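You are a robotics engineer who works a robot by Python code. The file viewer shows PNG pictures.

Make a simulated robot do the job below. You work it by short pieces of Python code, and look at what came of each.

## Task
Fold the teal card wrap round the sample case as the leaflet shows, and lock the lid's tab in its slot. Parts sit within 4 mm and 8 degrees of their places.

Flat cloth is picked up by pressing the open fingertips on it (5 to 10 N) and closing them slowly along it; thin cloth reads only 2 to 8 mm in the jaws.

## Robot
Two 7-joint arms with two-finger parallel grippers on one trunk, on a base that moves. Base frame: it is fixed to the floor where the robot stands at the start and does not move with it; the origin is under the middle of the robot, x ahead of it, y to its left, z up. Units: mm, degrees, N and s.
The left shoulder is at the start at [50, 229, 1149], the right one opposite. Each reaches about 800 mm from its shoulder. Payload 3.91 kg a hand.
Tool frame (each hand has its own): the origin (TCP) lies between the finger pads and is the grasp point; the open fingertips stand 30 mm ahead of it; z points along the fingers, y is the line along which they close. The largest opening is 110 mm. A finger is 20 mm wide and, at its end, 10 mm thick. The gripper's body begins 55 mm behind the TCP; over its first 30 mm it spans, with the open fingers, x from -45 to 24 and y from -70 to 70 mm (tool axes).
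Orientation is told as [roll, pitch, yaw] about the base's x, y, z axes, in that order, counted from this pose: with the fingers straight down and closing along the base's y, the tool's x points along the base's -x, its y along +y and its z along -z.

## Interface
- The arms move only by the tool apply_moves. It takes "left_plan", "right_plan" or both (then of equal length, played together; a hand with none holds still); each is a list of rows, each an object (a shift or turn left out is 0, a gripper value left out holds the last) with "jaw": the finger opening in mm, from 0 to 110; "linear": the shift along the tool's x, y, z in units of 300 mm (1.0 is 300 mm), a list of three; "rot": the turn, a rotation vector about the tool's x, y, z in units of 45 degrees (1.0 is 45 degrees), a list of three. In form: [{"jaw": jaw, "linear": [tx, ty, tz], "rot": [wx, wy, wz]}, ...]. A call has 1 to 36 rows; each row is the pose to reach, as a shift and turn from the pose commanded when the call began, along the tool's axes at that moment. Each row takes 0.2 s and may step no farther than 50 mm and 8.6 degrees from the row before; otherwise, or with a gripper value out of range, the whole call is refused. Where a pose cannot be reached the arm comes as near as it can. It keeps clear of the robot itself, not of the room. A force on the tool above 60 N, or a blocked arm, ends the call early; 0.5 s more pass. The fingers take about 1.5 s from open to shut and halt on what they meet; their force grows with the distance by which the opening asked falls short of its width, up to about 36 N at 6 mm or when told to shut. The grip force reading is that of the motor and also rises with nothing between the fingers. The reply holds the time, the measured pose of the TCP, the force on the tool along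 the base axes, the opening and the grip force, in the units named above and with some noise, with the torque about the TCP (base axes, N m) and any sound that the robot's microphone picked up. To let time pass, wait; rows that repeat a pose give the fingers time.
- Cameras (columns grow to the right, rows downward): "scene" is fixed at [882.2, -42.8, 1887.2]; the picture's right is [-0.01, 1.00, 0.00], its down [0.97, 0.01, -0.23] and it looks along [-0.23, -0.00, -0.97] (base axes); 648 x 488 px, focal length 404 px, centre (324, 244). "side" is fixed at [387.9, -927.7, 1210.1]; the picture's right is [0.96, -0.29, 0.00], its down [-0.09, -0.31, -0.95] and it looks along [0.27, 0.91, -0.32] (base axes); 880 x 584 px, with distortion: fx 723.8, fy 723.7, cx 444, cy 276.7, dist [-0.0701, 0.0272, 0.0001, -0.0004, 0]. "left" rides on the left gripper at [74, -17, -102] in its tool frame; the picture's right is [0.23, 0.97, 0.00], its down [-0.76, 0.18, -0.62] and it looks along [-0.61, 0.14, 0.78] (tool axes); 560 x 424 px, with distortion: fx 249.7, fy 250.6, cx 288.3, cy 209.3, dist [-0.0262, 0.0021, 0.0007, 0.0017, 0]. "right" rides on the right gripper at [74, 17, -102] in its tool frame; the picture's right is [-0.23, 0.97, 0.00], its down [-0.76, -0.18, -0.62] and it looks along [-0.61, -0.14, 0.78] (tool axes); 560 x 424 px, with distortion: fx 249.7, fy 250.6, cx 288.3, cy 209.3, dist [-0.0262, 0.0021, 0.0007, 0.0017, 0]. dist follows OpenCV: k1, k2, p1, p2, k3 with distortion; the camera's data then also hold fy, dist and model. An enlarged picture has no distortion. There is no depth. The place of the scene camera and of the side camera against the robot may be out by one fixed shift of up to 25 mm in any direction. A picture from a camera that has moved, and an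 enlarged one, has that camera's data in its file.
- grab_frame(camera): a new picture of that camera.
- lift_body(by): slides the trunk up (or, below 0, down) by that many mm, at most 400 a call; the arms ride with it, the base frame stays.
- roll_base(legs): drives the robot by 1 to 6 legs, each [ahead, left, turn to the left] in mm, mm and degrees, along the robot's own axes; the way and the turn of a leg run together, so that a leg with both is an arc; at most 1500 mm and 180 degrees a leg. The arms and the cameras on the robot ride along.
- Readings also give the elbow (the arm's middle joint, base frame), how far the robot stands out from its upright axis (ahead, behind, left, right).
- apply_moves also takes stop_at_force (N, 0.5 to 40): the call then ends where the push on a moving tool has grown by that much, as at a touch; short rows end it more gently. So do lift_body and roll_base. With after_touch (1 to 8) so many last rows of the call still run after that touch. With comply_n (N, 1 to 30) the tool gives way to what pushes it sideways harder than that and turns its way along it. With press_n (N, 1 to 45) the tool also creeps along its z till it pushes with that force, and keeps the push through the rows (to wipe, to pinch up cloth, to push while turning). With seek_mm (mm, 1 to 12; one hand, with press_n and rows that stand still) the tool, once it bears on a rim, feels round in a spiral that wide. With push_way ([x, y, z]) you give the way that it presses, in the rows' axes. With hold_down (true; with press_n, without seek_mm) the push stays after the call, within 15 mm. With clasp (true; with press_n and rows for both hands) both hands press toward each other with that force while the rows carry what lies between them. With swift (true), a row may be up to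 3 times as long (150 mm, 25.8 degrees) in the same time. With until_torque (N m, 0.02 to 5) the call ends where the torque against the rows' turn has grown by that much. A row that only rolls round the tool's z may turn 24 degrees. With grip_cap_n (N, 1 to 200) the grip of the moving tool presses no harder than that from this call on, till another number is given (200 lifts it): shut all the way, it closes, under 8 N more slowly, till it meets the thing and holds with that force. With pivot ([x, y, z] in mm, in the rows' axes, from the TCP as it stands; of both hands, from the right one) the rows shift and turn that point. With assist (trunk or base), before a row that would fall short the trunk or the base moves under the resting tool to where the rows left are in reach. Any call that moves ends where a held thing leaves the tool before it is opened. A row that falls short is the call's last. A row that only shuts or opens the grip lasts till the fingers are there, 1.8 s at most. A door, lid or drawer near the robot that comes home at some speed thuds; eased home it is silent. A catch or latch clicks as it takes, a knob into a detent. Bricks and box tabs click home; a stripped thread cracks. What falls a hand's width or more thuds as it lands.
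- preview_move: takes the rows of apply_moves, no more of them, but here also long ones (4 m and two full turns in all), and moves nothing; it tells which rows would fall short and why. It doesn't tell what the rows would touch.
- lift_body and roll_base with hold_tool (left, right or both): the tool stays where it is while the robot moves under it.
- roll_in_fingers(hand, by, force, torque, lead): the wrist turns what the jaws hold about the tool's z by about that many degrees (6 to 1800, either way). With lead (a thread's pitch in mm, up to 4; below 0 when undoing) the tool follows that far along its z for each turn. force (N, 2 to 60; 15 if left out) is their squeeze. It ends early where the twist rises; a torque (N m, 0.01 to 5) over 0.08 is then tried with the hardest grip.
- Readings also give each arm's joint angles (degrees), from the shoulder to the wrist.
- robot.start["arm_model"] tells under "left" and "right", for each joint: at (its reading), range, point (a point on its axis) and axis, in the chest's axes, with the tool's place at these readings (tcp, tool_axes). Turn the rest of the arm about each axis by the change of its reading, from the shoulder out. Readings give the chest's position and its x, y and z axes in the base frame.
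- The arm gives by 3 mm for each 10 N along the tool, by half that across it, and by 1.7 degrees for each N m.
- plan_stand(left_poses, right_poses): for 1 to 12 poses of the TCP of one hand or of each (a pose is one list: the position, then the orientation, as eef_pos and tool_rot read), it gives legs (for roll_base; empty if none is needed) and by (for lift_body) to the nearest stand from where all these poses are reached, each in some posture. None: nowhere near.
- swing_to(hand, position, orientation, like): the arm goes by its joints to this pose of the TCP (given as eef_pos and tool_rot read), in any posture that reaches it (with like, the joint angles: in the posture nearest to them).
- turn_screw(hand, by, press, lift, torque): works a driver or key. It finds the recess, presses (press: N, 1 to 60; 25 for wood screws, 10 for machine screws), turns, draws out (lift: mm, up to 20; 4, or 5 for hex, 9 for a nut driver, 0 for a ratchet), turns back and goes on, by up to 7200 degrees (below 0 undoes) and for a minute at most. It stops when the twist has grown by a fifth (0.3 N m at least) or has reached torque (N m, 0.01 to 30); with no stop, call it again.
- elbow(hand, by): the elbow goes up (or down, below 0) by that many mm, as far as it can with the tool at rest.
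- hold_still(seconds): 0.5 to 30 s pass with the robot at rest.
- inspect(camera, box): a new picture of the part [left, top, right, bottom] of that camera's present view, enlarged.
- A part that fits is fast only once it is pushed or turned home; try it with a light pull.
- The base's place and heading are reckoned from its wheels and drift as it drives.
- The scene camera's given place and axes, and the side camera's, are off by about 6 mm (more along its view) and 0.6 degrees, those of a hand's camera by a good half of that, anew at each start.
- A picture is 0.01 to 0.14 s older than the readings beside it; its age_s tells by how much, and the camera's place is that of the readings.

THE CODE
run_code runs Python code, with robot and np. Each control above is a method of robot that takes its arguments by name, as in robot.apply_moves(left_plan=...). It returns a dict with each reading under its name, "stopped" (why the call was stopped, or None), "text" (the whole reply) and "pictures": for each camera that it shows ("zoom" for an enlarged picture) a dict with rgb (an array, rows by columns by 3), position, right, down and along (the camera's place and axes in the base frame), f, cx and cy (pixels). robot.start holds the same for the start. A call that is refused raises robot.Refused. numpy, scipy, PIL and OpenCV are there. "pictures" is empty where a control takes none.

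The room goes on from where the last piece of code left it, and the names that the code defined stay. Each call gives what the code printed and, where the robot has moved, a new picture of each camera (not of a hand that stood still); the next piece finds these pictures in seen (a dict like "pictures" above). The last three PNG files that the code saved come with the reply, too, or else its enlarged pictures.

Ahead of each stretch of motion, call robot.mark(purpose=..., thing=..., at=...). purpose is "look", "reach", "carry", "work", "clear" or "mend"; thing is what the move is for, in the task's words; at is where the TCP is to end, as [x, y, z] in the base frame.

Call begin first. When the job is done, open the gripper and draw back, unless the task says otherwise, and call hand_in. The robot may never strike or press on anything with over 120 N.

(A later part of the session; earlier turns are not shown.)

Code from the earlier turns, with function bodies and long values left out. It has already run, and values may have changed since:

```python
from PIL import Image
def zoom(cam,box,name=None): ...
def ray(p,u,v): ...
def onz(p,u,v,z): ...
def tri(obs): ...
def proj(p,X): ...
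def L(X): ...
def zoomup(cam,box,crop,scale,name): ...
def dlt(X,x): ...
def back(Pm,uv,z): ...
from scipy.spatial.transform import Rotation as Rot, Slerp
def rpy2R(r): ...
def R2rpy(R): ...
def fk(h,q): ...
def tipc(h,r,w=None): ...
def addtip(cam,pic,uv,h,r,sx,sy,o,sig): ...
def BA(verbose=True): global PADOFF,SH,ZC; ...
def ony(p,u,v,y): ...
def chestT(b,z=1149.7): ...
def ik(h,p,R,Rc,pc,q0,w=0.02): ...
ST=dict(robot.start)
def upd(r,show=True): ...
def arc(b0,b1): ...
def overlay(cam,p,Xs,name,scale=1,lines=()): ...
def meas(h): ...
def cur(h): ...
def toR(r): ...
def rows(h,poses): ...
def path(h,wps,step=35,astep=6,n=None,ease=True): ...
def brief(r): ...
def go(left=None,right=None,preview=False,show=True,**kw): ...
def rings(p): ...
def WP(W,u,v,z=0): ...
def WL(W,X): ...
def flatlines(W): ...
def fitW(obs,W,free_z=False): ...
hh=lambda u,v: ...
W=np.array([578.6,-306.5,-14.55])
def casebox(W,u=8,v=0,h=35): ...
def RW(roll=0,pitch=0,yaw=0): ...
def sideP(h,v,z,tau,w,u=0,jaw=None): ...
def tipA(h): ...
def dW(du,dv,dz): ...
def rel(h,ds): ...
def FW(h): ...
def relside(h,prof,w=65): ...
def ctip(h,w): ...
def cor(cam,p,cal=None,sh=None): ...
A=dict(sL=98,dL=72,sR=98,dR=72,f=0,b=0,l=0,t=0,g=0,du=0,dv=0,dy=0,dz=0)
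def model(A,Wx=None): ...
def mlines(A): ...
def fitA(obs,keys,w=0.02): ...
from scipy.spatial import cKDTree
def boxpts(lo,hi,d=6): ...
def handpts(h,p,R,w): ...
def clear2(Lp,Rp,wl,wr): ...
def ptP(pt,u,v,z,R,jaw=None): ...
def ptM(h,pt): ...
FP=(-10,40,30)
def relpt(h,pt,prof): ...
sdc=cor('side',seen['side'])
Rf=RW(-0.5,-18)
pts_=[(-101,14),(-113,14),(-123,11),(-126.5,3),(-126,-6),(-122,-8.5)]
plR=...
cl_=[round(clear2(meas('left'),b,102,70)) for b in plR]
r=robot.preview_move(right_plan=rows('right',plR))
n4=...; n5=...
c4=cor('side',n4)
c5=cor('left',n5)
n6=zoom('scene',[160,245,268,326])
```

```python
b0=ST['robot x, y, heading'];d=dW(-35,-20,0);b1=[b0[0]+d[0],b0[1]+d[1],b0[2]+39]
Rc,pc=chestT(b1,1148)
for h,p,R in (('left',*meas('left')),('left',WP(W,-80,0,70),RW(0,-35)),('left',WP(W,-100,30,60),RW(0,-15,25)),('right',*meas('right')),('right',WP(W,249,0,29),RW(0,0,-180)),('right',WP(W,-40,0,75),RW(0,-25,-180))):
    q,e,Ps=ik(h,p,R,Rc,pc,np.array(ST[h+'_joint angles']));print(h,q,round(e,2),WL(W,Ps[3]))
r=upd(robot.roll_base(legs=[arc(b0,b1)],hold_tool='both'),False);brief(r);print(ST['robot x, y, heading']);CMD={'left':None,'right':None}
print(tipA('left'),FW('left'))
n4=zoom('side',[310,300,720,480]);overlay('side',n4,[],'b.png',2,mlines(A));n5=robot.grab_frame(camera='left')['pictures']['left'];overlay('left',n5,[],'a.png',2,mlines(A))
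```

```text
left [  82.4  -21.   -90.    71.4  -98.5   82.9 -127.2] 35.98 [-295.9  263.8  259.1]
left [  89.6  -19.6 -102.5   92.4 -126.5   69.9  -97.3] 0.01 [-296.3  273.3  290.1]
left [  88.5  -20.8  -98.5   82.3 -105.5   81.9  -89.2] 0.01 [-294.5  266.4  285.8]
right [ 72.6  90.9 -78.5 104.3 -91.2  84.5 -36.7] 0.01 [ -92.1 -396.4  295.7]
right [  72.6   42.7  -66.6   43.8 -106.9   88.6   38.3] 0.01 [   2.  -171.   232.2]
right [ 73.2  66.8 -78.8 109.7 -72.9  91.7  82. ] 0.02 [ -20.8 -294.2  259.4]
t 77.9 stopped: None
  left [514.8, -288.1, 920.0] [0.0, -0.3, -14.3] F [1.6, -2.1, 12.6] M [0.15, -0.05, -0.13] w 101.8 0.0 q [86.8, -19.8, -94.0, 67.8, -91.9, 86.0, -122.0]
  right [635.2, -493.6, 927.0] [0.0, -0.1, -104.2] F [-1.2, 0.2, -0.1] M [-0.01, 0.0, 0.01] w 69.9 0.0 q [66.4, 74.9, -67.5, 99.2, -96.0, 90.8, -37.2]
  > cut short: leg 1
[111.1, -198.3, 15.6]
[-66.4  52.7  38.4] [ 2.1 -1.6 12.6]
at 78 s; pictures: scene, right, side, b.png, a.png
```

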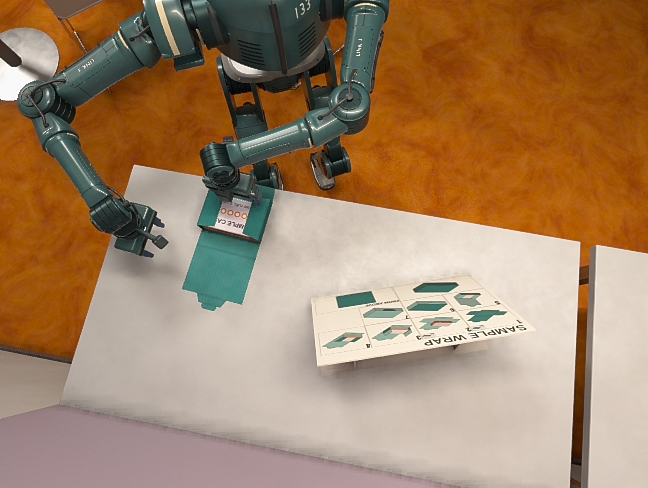

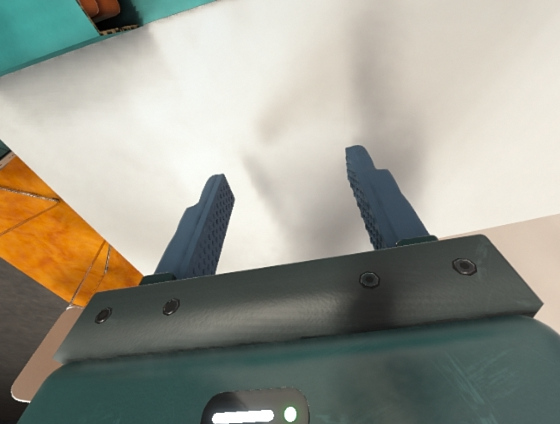

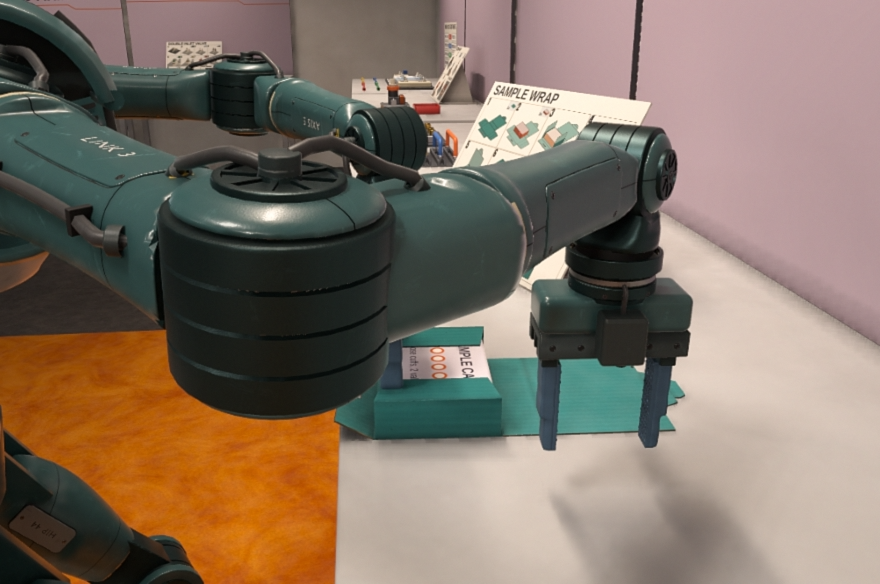

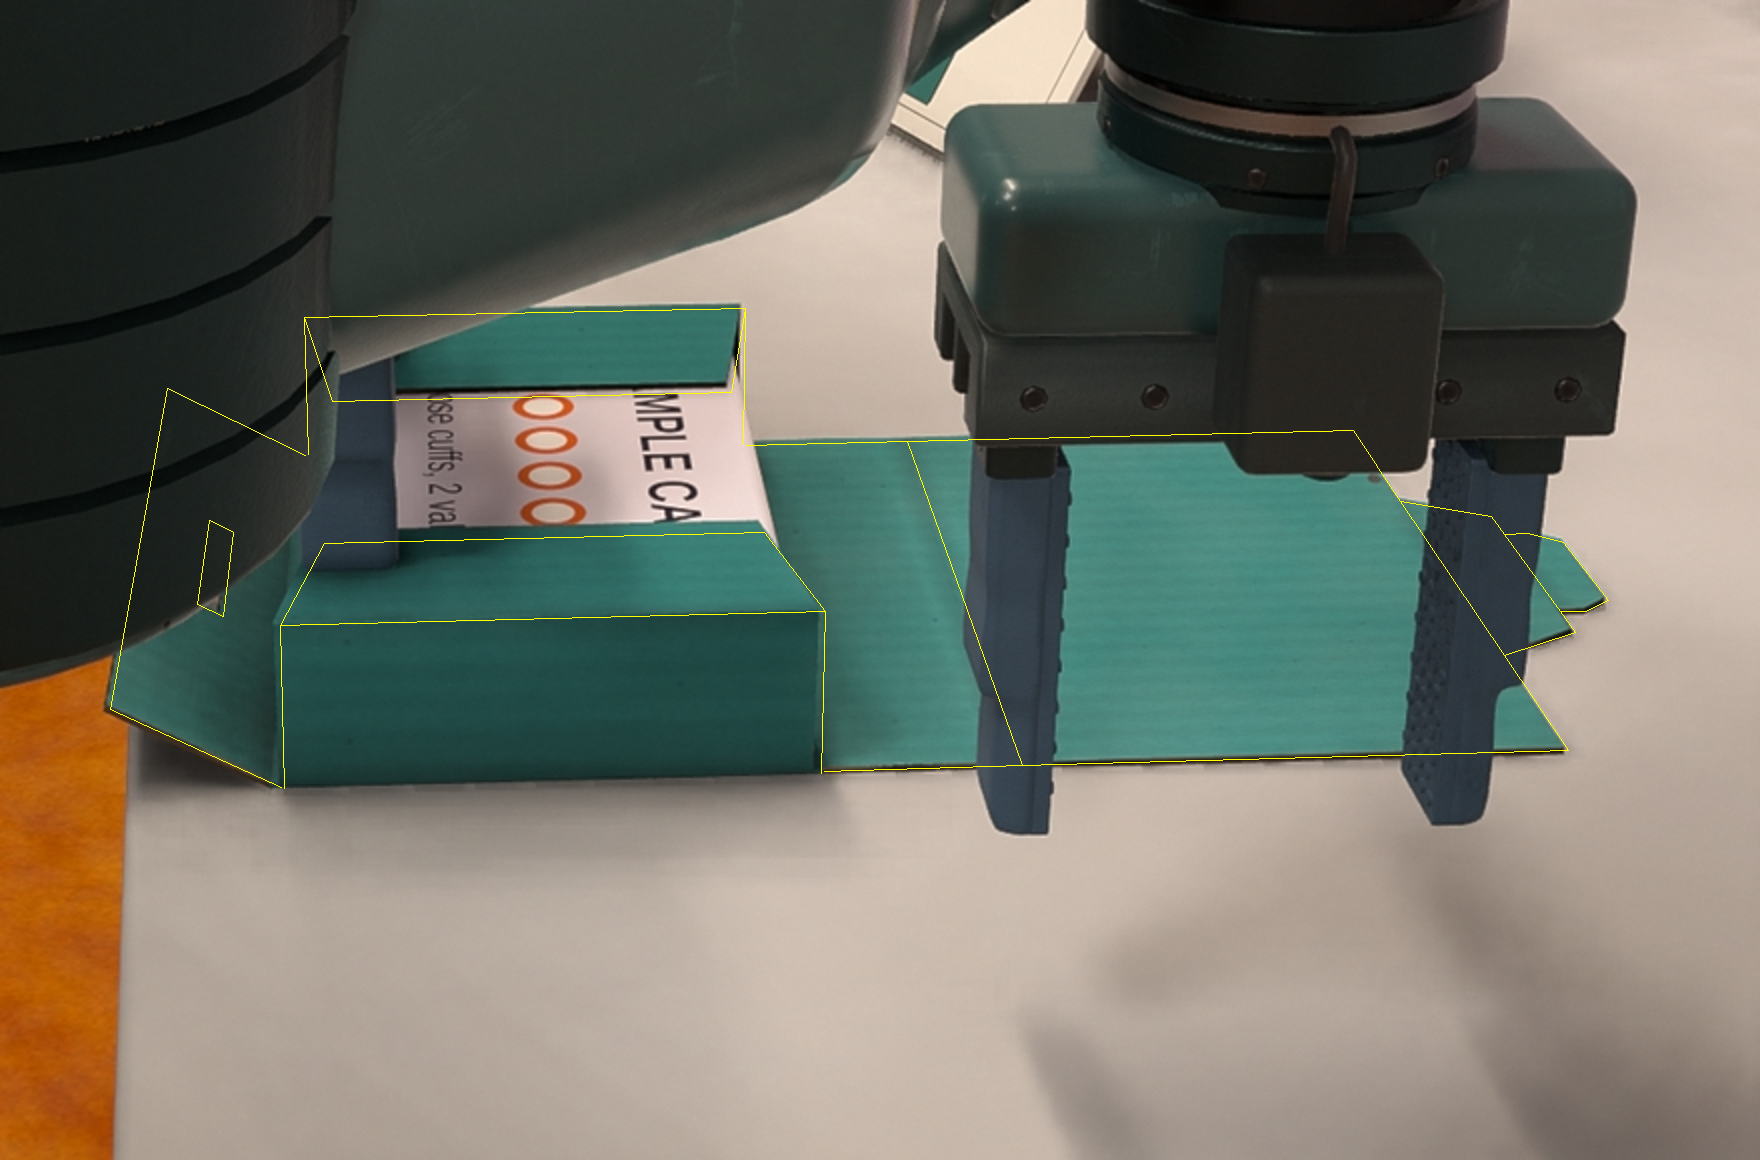

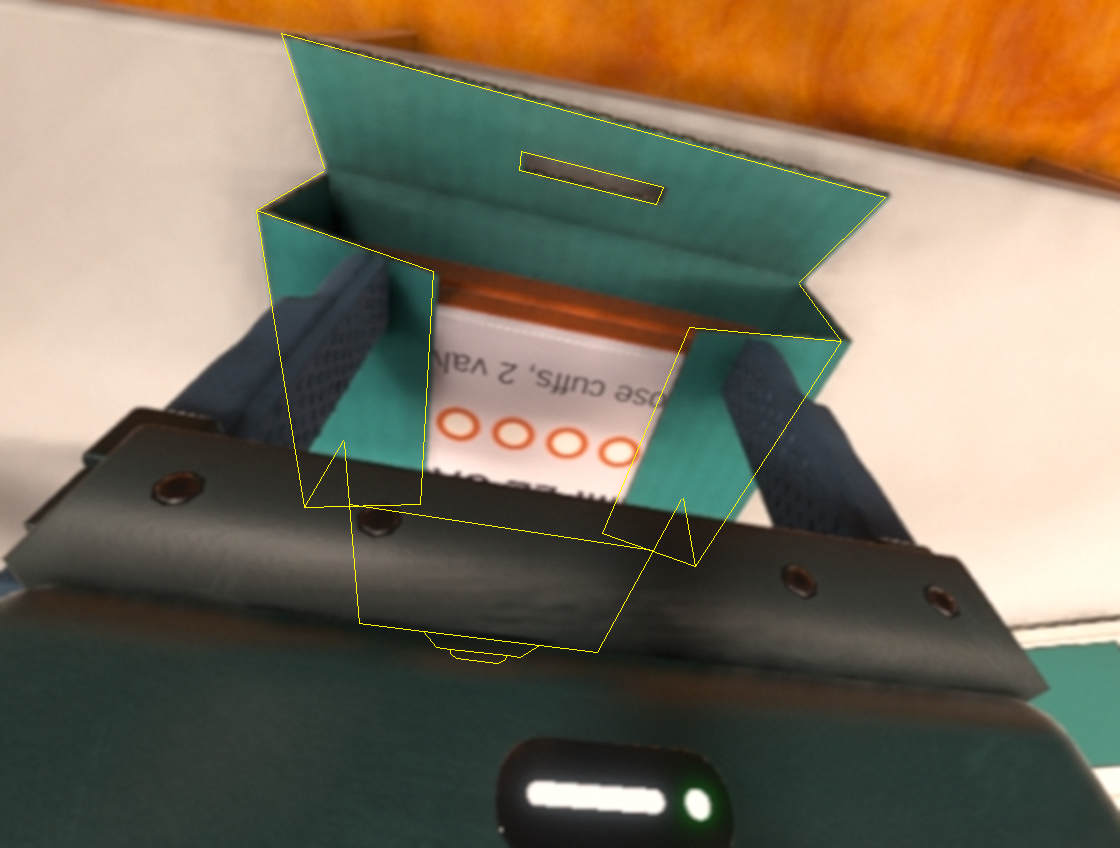

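```python
c5=cor('left',n5)
fitA([(c5,'frontR',hh(284,34)),(c5,'frontL',hh(892,193)),(c5,'topFL',hh(851,340)),(c5,'topFR',hh(257,208)),(c5,'fhL',hh(806,279)),(c5,'fhR',hh(327,168)),(c5,'dustFR',hh(438,272)),(c5,'dustFL',hh(694,329))],['du','dv','dy','sL','sR'])
for u in (232,240,248,255):
    print(u,robot.preview_move(right_plan=rows('right',[(WP(W,180,-60,60),RW(0,0,-150)),(WP(W,u,0,29),RW(0,0,-179.9))]))['text'])
b0=ST['robot x, y, heading']
for d_ in ((0,0),(25,0),(25,-10)):
  d=dW(*d_,0);Rc,pc=chestT([b0[0]+d[0],b0[1]+d[1],b0[2]],1148)
  for h,p,R in (('left',*meas('left')),('right',WP(W,249,0,29),RW(0,0,-180))):
    q,e,Ps=ik(h,p,R,Rc,pc,np.array(ST[h+'_joint angles']));print(d_,h,q,round(e,2))
```

```text
{'du': -23.4, 'dv': 1.0, 'dy': 0.8, 'sL': 90.6, 'sR': 88.0} res [ 0.7 -0.5 -0.8  0.1 -0.9 -0.5  0.9  0.8 -1.2  0.1  0.6  0.2 -1.2 -0.6  1.5 -0.9]
232 every row is in reach
240 every row is in reach
248 every row is in reach
255 every row is in reach
(0, 0) left [  86.8  -20.1  -94.    67.8  -91.9   86.  -121.8] 0.0
(0, 0) right [  78.8   23.5  -72.5   24.3 -106.    85.9   30. ] 0.05
(25, 0) left [  87.   -17.3  -94.2   75.9  -92.3   86.  -116.6] 0.0
(25, 0) right [  74.9   31.6  -70.1   43.6 -107.3   88.7   40.1] 0.02
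(25, -10) left [  87.1  -15.6  -94.2   77.2  -92.3   85.9 -116.9] 0.0
(25, -10) right [  75.5   29.8  -70.5   41.5 -107.4   88.5   40. ] 0.02
at 78 s; pictures: scene, side
```

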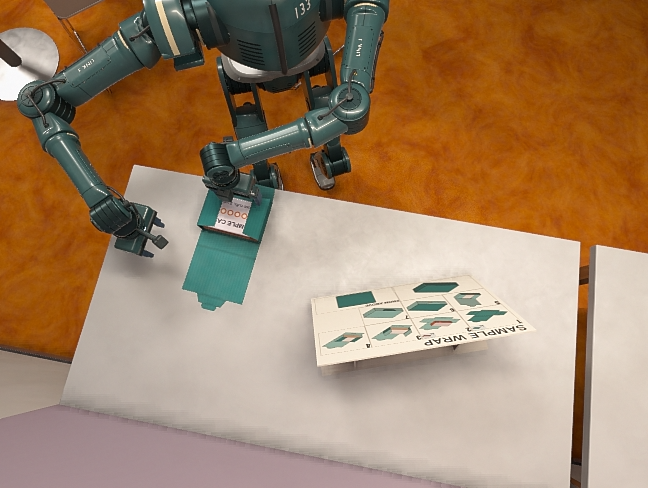

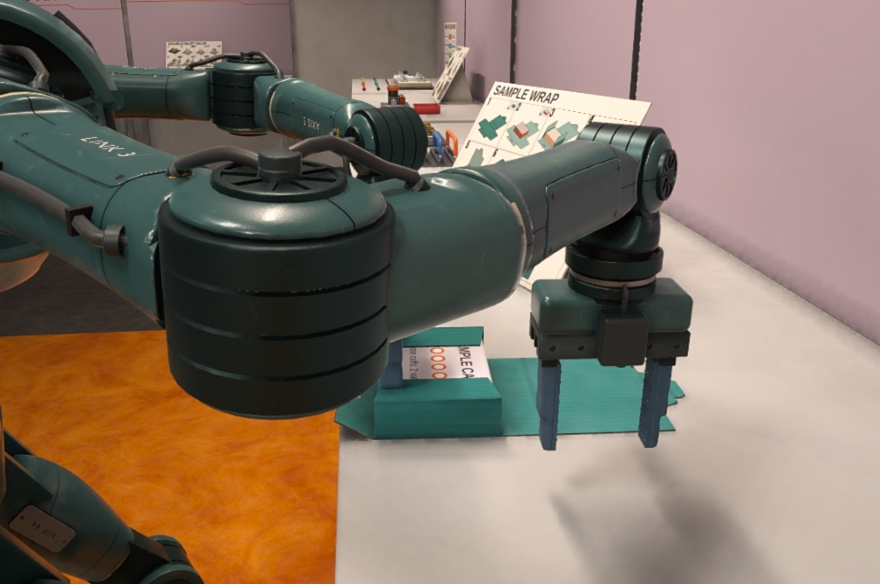

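```python
def recenter():
    global W
    c=WP(W,A['du'],A['dv']);W=np.array([c[0],c[1],W[2]+A['dy']]);A.update(du=0,dv=0,dy=0)
recenter();print(W)
Rb=RW(0,0,-180)
robot.mark(purpose='reach',thing="lid's tab",at=WP(W,256,0,29).tolist())
plR=path('right',[(WP(W,200,-70,66),RW(0,0,-145),52),(WP(W,254,-3,48),RW(0,0,-178),52),(WP(W,256.5,0,37),Rb,52)],step=20,astep=6)
go(right=plR)
n6=zoom('right',[190,110,390,262]);overlay('right',n6,[],'a.png',2,mlines(A));n7=zoom('side',[620,345,766,442]);overlay('side',n7,list(tipc('right',ST).values()),'b.png',1,mlines(A))
```

```text
[ 556.2 -299.6  -13.7]
t 81.6 stopped: None
  left [514.7, -287.8, 920.0] [0.0, -0.4, -14.3] F [1.7, -1.2, 10.7] M [0.06, -0.05, -0.12] w 101.9 0.1 q [86.8, -19.7, -94.0, 68.0, -91.9, 86.0, -121.8]
  right [803.9, -360.7, 887.8] [0.2, -0.1, 166.2] F [-1.0, 0.4, 0.3] M [0.0, 0.0, 0.0] w 51.7 0.1 q [76.2, 27.9, -67.9, 36.7, -109.7, 89.5, 36.0]
  > right joints allow a turn about the tool's z of: [140.0, -210.0]
at 82 s; pictures: scene, right, side, a.png, b.png
```

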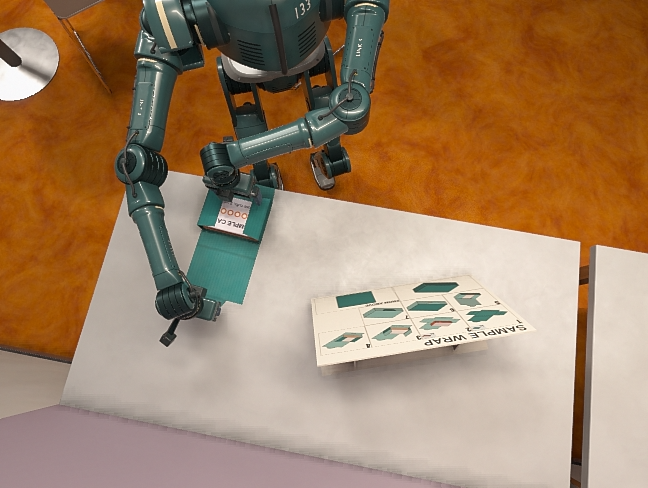

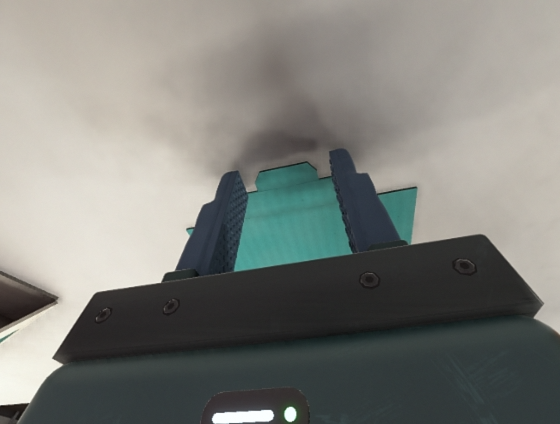

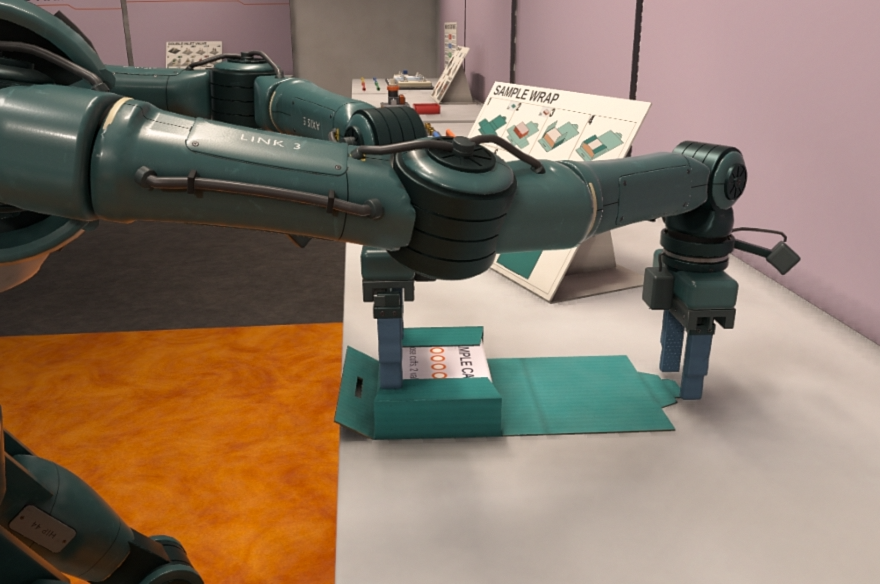

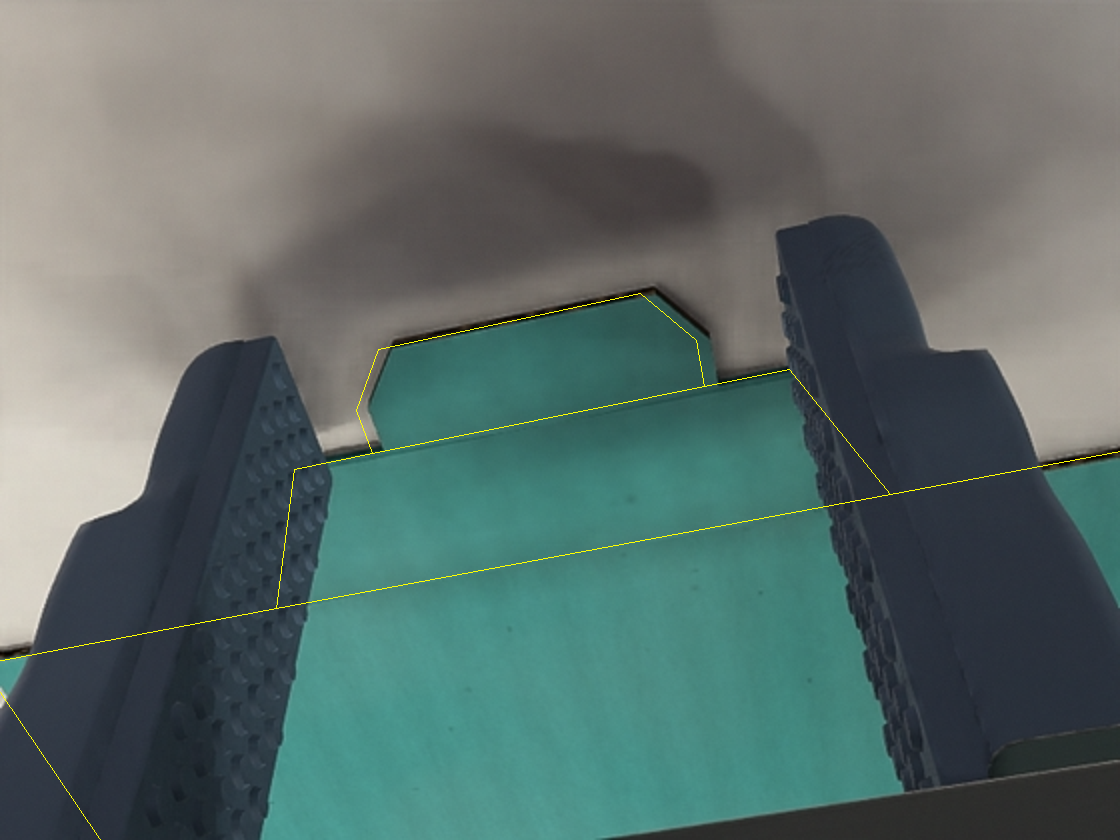

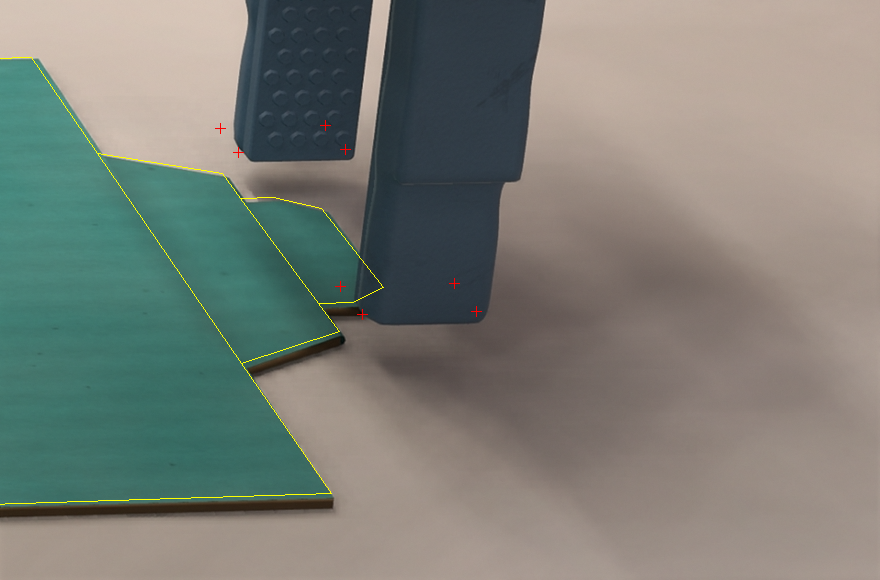

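```python
go(right=[(WP(W,257.3,-1.5,33.5),Rb,46),(WP(W,257.5,-1.5,31),Rb),(WP(W,257.5,-1.5,30.5),Rb),(WP(W,257.5,-1.5,30.5),Rb)],press_n=3,show=False)
print(WL(W,ST['right_eef_pos']),ST['right_tool_rot'],FW('right'),ST['right_moment'])
if WL(W,ST['right_eef_pos'])[2]<29.8:
    p,R=cur('right');go(right=[(p,R,0)],grip_cap_n=15)
print(WL(W,ST['right_eef_pos']))
n6=zoom('right',[190,110,390,262],'a.png');n7=zoom('side',[620,345,766,442],'b.png')
```

```text
[258.1  -2.5  29.5] [0.0, 0.0, 166.3] [-1.8  0.7  3.5] [-0.07, 0.03, -0.05]
t 83.6 stopped: None
  left [514.3, -287.6, 920.0] [0.0, -0.2, -14.5] F [1.1, -1.2, 12.9] M [0.15, -0.01, -0.28] w 101.8 0.0 q [86.8, -19.8, -94.0, 67.8, -91.9, 86.0, -122.4]
  right [806.3, -363.2, 881.1] [0.1, -0.2, 166.3] F [-2.4, 0.9, 4.0] M [-0.05, 0.07, -0.02] w 39.1 12.4 q [75.7, 27.3, -68.0, 35.1, -109.5, 88.5, 35.0]
  > right joints allow a turn about the tool's z of: [140.0, -200.0]
[258.   -2.3  29.5]
at 84 s; pictures: scene, right, side, a.png, b.png
```

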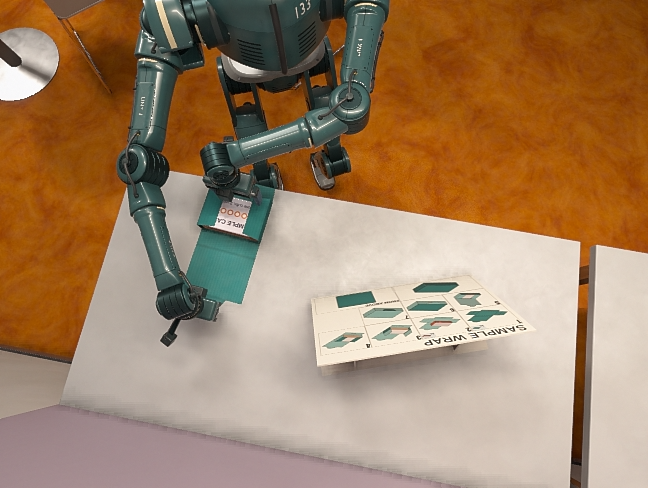

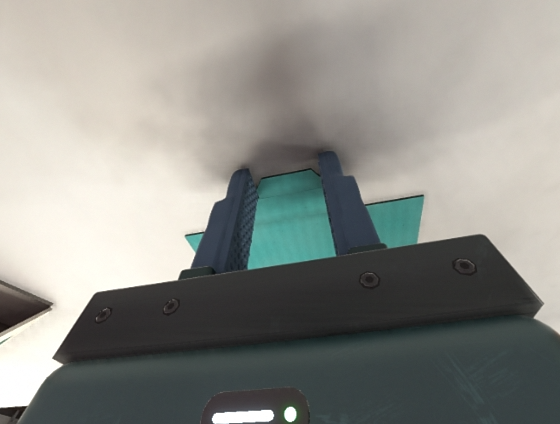

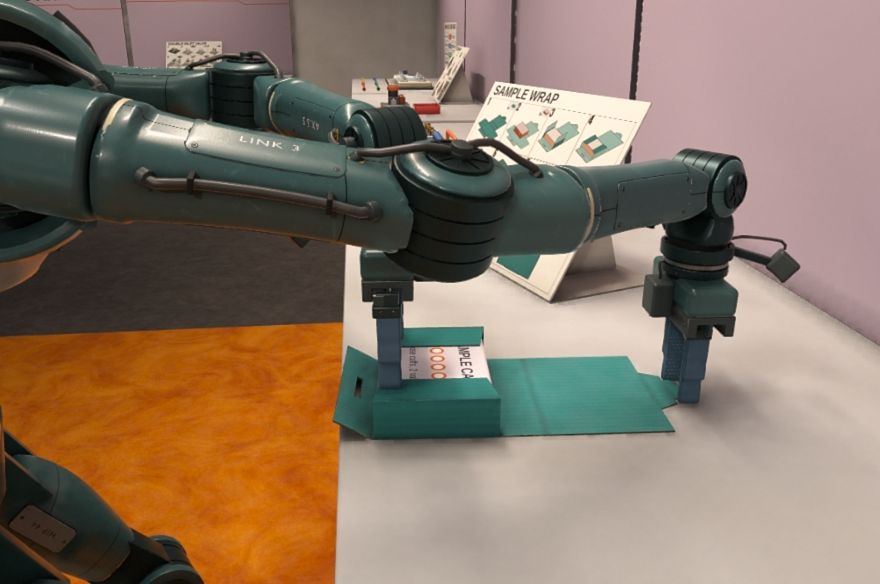

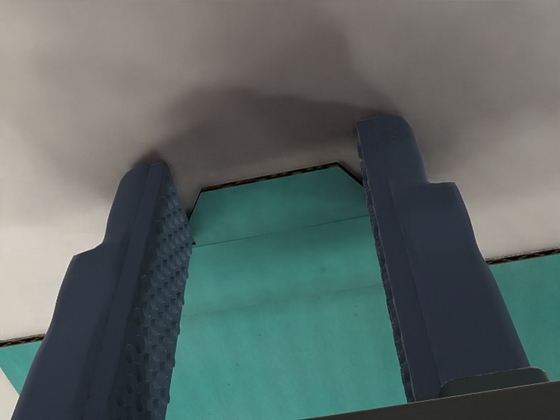

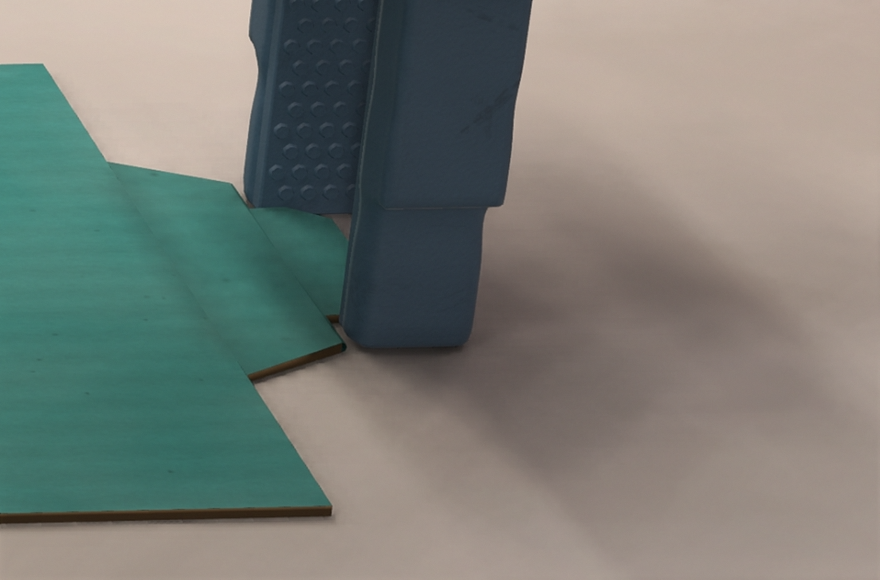

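```python
def armpts(h,p,R,w,q0=None):
    Rc=np.array(ST['chest axes']).T;pc=np.array(ST['chest position'])
    q,e,Ps=ik(h,p,R,Rc,pc,np.array(ST[h+'_joint angles']) if q0 is None else q0)
    a,b=Ps[3],Ps[5];d=(b-a)/np.linalg.norm(b-a);n1=np.cross(d,[0,0,1]);n1/=np.linalg.norm(n1);n2=np.cross(d,n1)
    F=[a+(b-a)*t+(52-16*min(1,2*t))*(np.cos(x)*n1+np.sin(x)*n2) for t in np.linspace(0,1,30) for x in np.linspace(0,6.28,20)]
    return np.vstack([handpts(h,p,R,w),F]),q,e
def clear3(Lp,Rp,wl,wr):
    a,ql,el=armpts('left',Lp[0],toR(Lp[1]),wl);b,qr,er=armpts('right',Rp[0],toR(Rp[1]),wr)
    return cKDTree(a).query(b)[0].min() if max(el,er)<1 else -max(el,er)
TP=(-14,0,29.2)
plR=relpt('right',TP,[(-0.1*i,0.4,-4.5*i) for i in range(1,11)])
cl_=[round(clear3(meas('left'),b,102,40)) for b in plR];print(cl_)
r=robot.preview_move(right_plan=rows('right',plR));print(r['text'])
if 'every row' in r['text'] and min(cl_)>18:
    robot.mark(purpose='work',thing="lid's tab",at=plR[-1][0].tolist())
    go(right=plR);print(ptM('right',TP),FW('right'))
    n6=zoom('right',[190,110,390,262],'a.png');n7=zoom('side',[600,335,746,432],'b.png')
```

```text
[80, 88, 92, 92, 90, 84, 76, 67, 52, 37]
every row is in reach
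t 86.1 stopped: None
  left [515.8, -287.6, 920.4] [0.0, -0.1, -14.5] F [-0.4, 0.3, 11.6] M [0.12, -0.04, -0.22] w 101.9 0.1 q [86.8, -19.7, -94.0, 67.9, -91.8, 86.1, -122.3]
  right [783.1, -356.0, 880.0] [-0.1, 45.4, 166.1] F [3.6, 0.3, 0.0] M [-0.07, -0.08, -0.07] w 39.1 12.8 q [63.3, 48.1, -76.2, 90.4, -152.6, 71.7, 80.7]
  > right joints allow a turn about the tool's z of: [100.0, -280.0]
[244.7  -0.8  -2.1] [3.4 1.1 0. ]
at 86 s; pictures: scene, right, side, a.png, b.png
```

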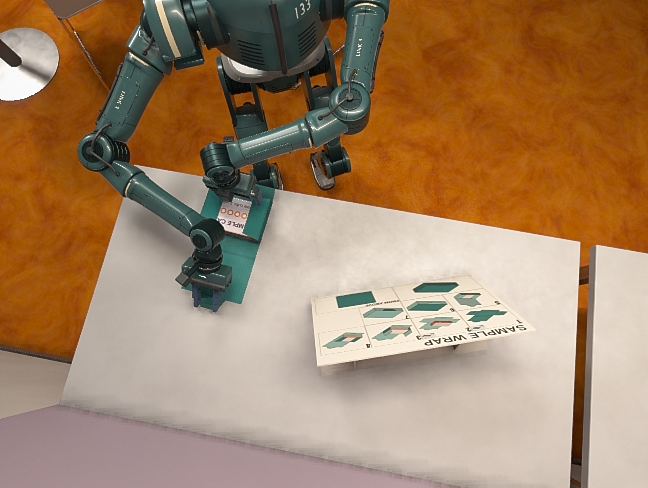

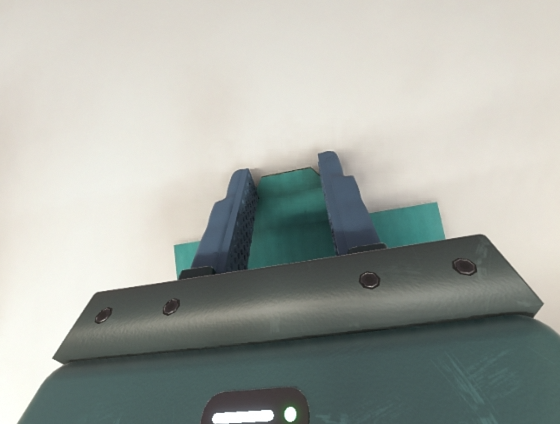

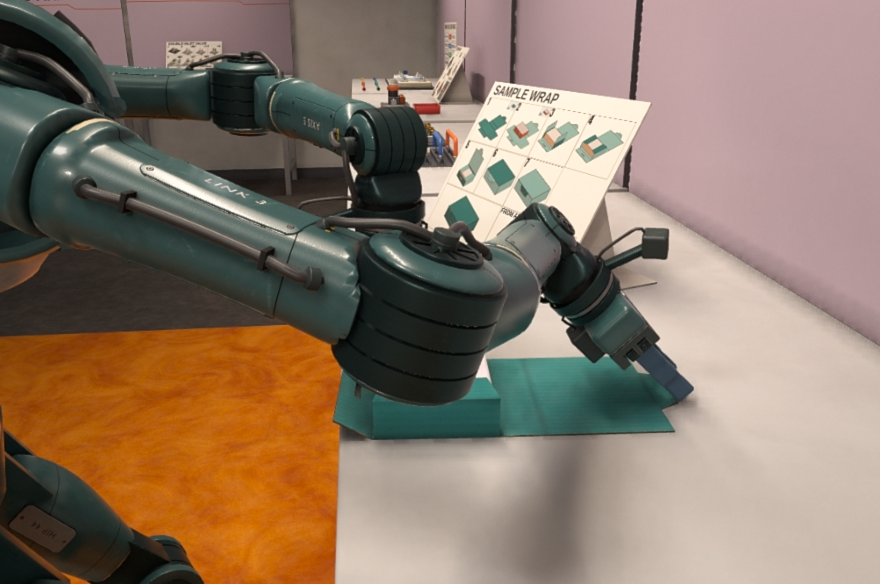

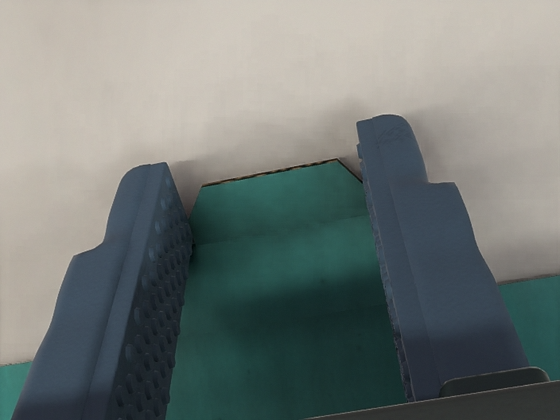

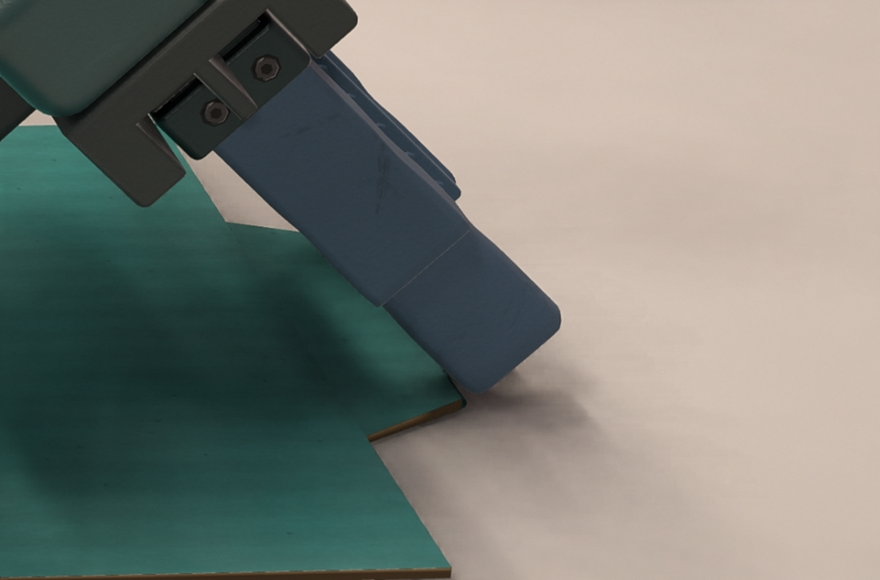

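```python
EP=(-10,0,30)
def E(u,z,pitch=0,jaw=None,v=-2.5): return ptP(EP,u,v,z,Rot.from_rotvec(dW(0,1,0)*np.radians(pitch)).as_matrix()@RW(0,0,-180),jaw)
p,R=cur('right')
plR=[(p,R,48),E(251,5,-41,48),E(256,7,-35,48),E(261,8,-28,40),E(263,7,-21,24),E(263,5.5,-14,10),E(262.5,3.5,-8,10),E(261.5,2,-3,10),E(260.5,1,0,10)]
r=robot.preview_move(right_plan=rows('right',plR));print(r['text'])
if 'every row' in r['text']:
    robot.mark(purpose='reach',thing="lid's tab",at=plR[-1][0].tolist())
    go(right=plR,grip_cap_n=200);print(ptM('right',EP),FW('right'))
    n6=zoom('right',[190,110,390,262]);n7=zoom('side',[620,345,766,442]);A['g']=20;overlay('right',n6,[],'a.png',2,mlines({**A,'dv':-2.5}));Image.fromarray(n7['rgb']).save('b.png')
```

```text
every row is in reach
t 89.5 stopped: None
  left [515.8, -287.4, 920.5] [0.0, -0.2, -14.5] F [0.7, -1.4, 9.8] M [0.1, -0.06, -0.18] w 101.8 0.1 q [86.8, -19.7, -94.0, 67.9, -91.8, 86.0, -122.3]
  right [817.8, -365.5, 879.6] [-0.2, 0.0, 166.2] F [-1.8, 0.8, 3.3] M [-0.02, 0.08, 0.02] w 9.9 0.4 q [77.7, 23.1, -68.1, 25.2, -110.0, 86.9, 29.8]
  > right joints allow a turn about the tool's z of: [140.0, -200.0]
[259.7  -1.7  -2. ] [-1.9  0.3  3.3]
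at 90 s; pictures: scene, right, side, a.png, b.png
```

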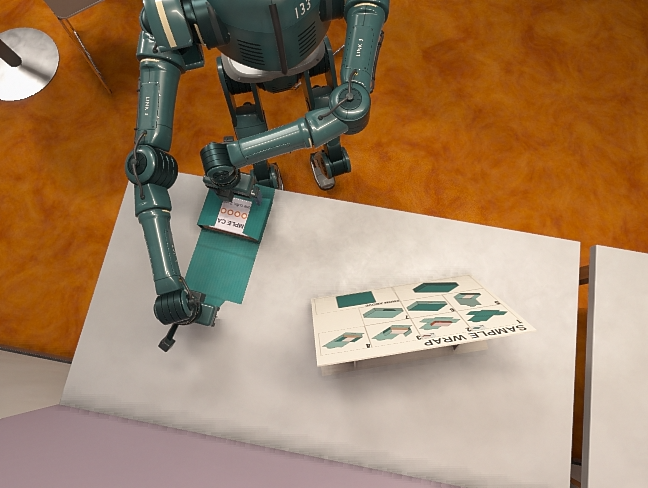

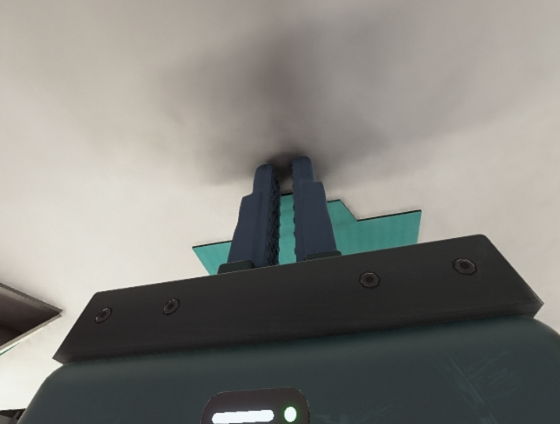

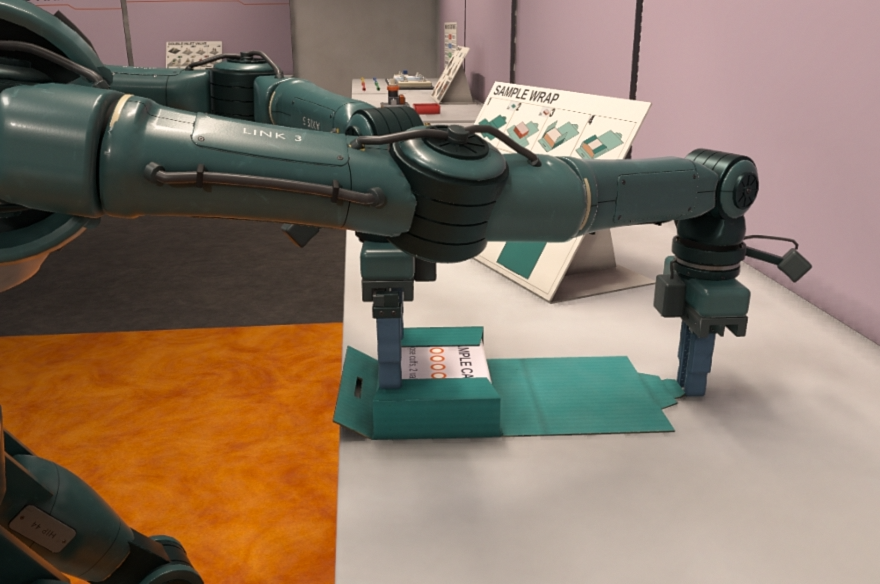

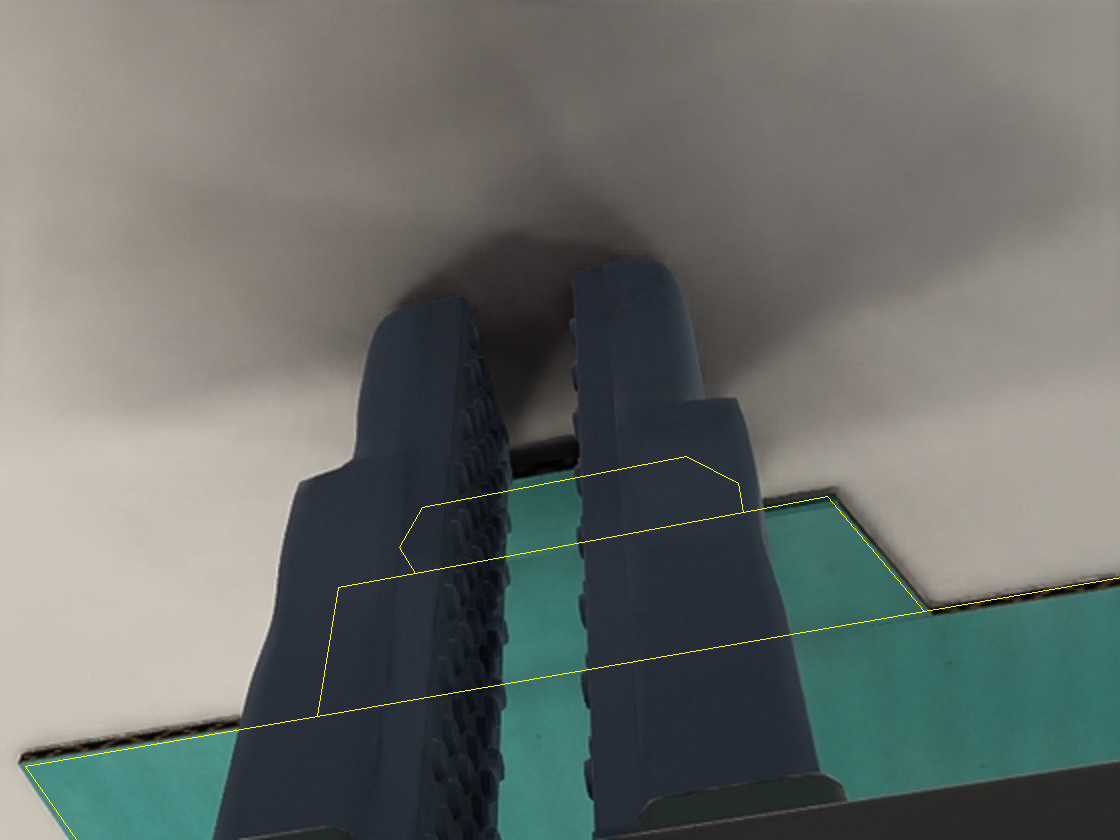

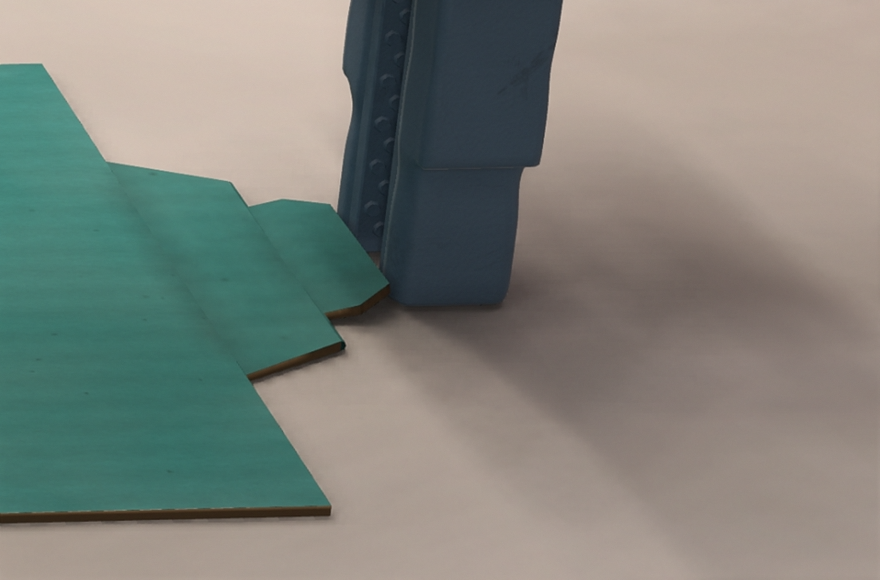

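```python
def resync(h,R=None):
    p,Rm=meas(h);F=Rm.T@np.array(ST[h+'_wrist_force']);CMD[h]=(p-Rm@(F*[0.15,0.15,0.3]),R if R is not None else (CMD[h][1] if CMD[h] is not None else Rm))
resync('right')
robot.mark(purpose='work',thing="lid's tab",at=E(229,2)[0].tolist())
go(right=[E(u,z,v=-2) for u,z in [(258,-2.4),(256.2,-1.8),(255.4,0.5),(254.3,2.7),(252.8,4.6),(251,5.8),(248.3,6.3),(245,6.5),(242,6.2),(239,5.4)]])
print(ptM('right',EP),FW('right'))
n6=zoom('right',[190,110,390,262],'a.png');n7=zoom('side',[620,345,766,442],'b.png')
```

```text
t 91.8 stopped: None
  left [515.7, -287.5, 920.4] [0.0, -0.1, -14.5] F [-0.6, 1.3, 11.9] M [0.09, 0.03, -0.18] w 101.9 0.0 q [86.8, -19.8, -94.0, 67.8, -91.8, 86.1, -122.3]
  right [798.1, -361.0, 887.2] [0.1, 0.0, 166.1] F [1.7, 0.3, 1.6] M [-0.01, -0.03, -0.01] w 9.9 0.0 q [75.2, 30.0, -67.8, 41.5, -109.4, 89.9, 38.3]
  > right joints allow a turn about the tool's z of: [130.0, -210.0]
[239.5  -2.2   5.6] [1.6 0.7 1.6]
at 92 s; pictures: scene, right, side, a.png, b.png
```

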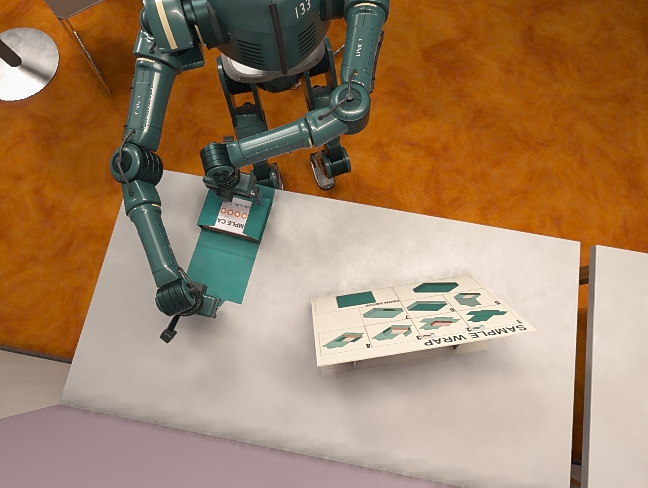

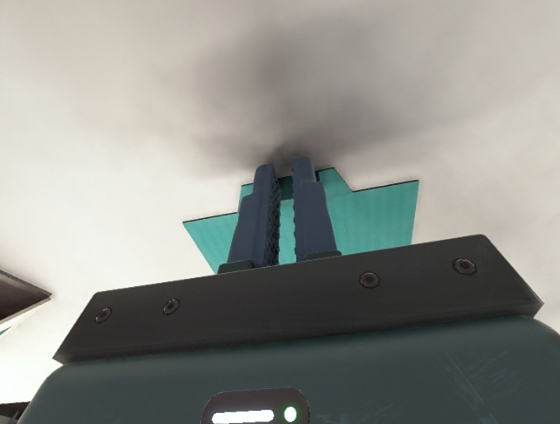

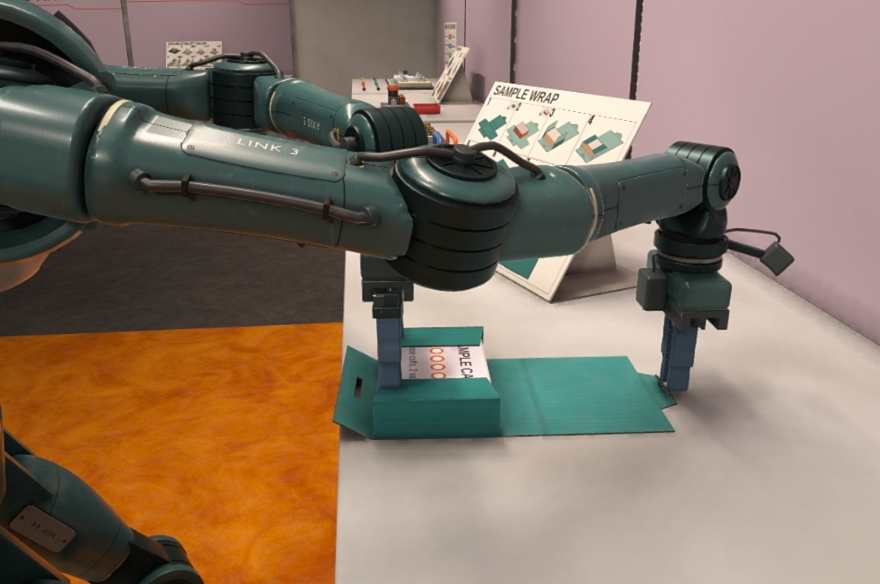

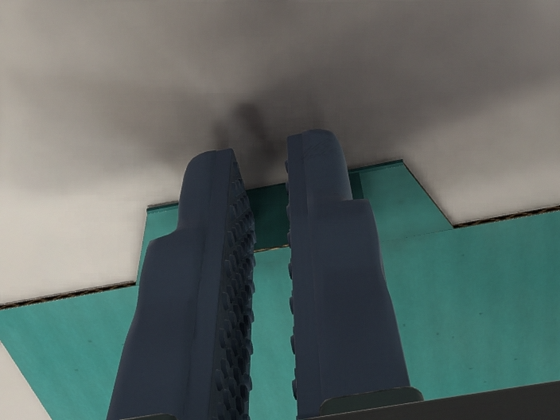

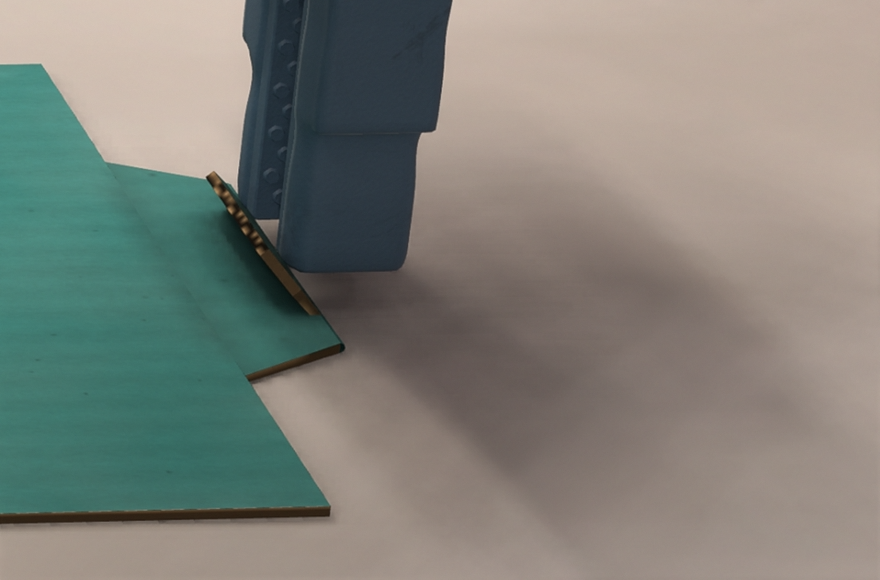

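```python
go(right=[E(u,z,v=-2) for u,z in [(236.5,4.2),(234,2.7),(232.5,1.4)]],show=False)
print(ptM('right',EP),FW('right'));n7=zoom('side',[620,345,766,442],'a.png')
go(right=[E(u,z,v=-2) for u,z in [(235,4.5),(240,7.5),(246,7.5),(250,4.5),(250.5,0.5)]],show=False)
print(ptM('right',EP),FW('right'));n7=zoom('side',[620,345,766,442],'b.png')
```

```text
[232.5  -1.7   1.7] [0.7 0.8 0.7]
[249.4  -1.    0.3] [-0.2 -0.  -0.8]
at 95 s; pictures: scene, right, side, a.png, b.png
```

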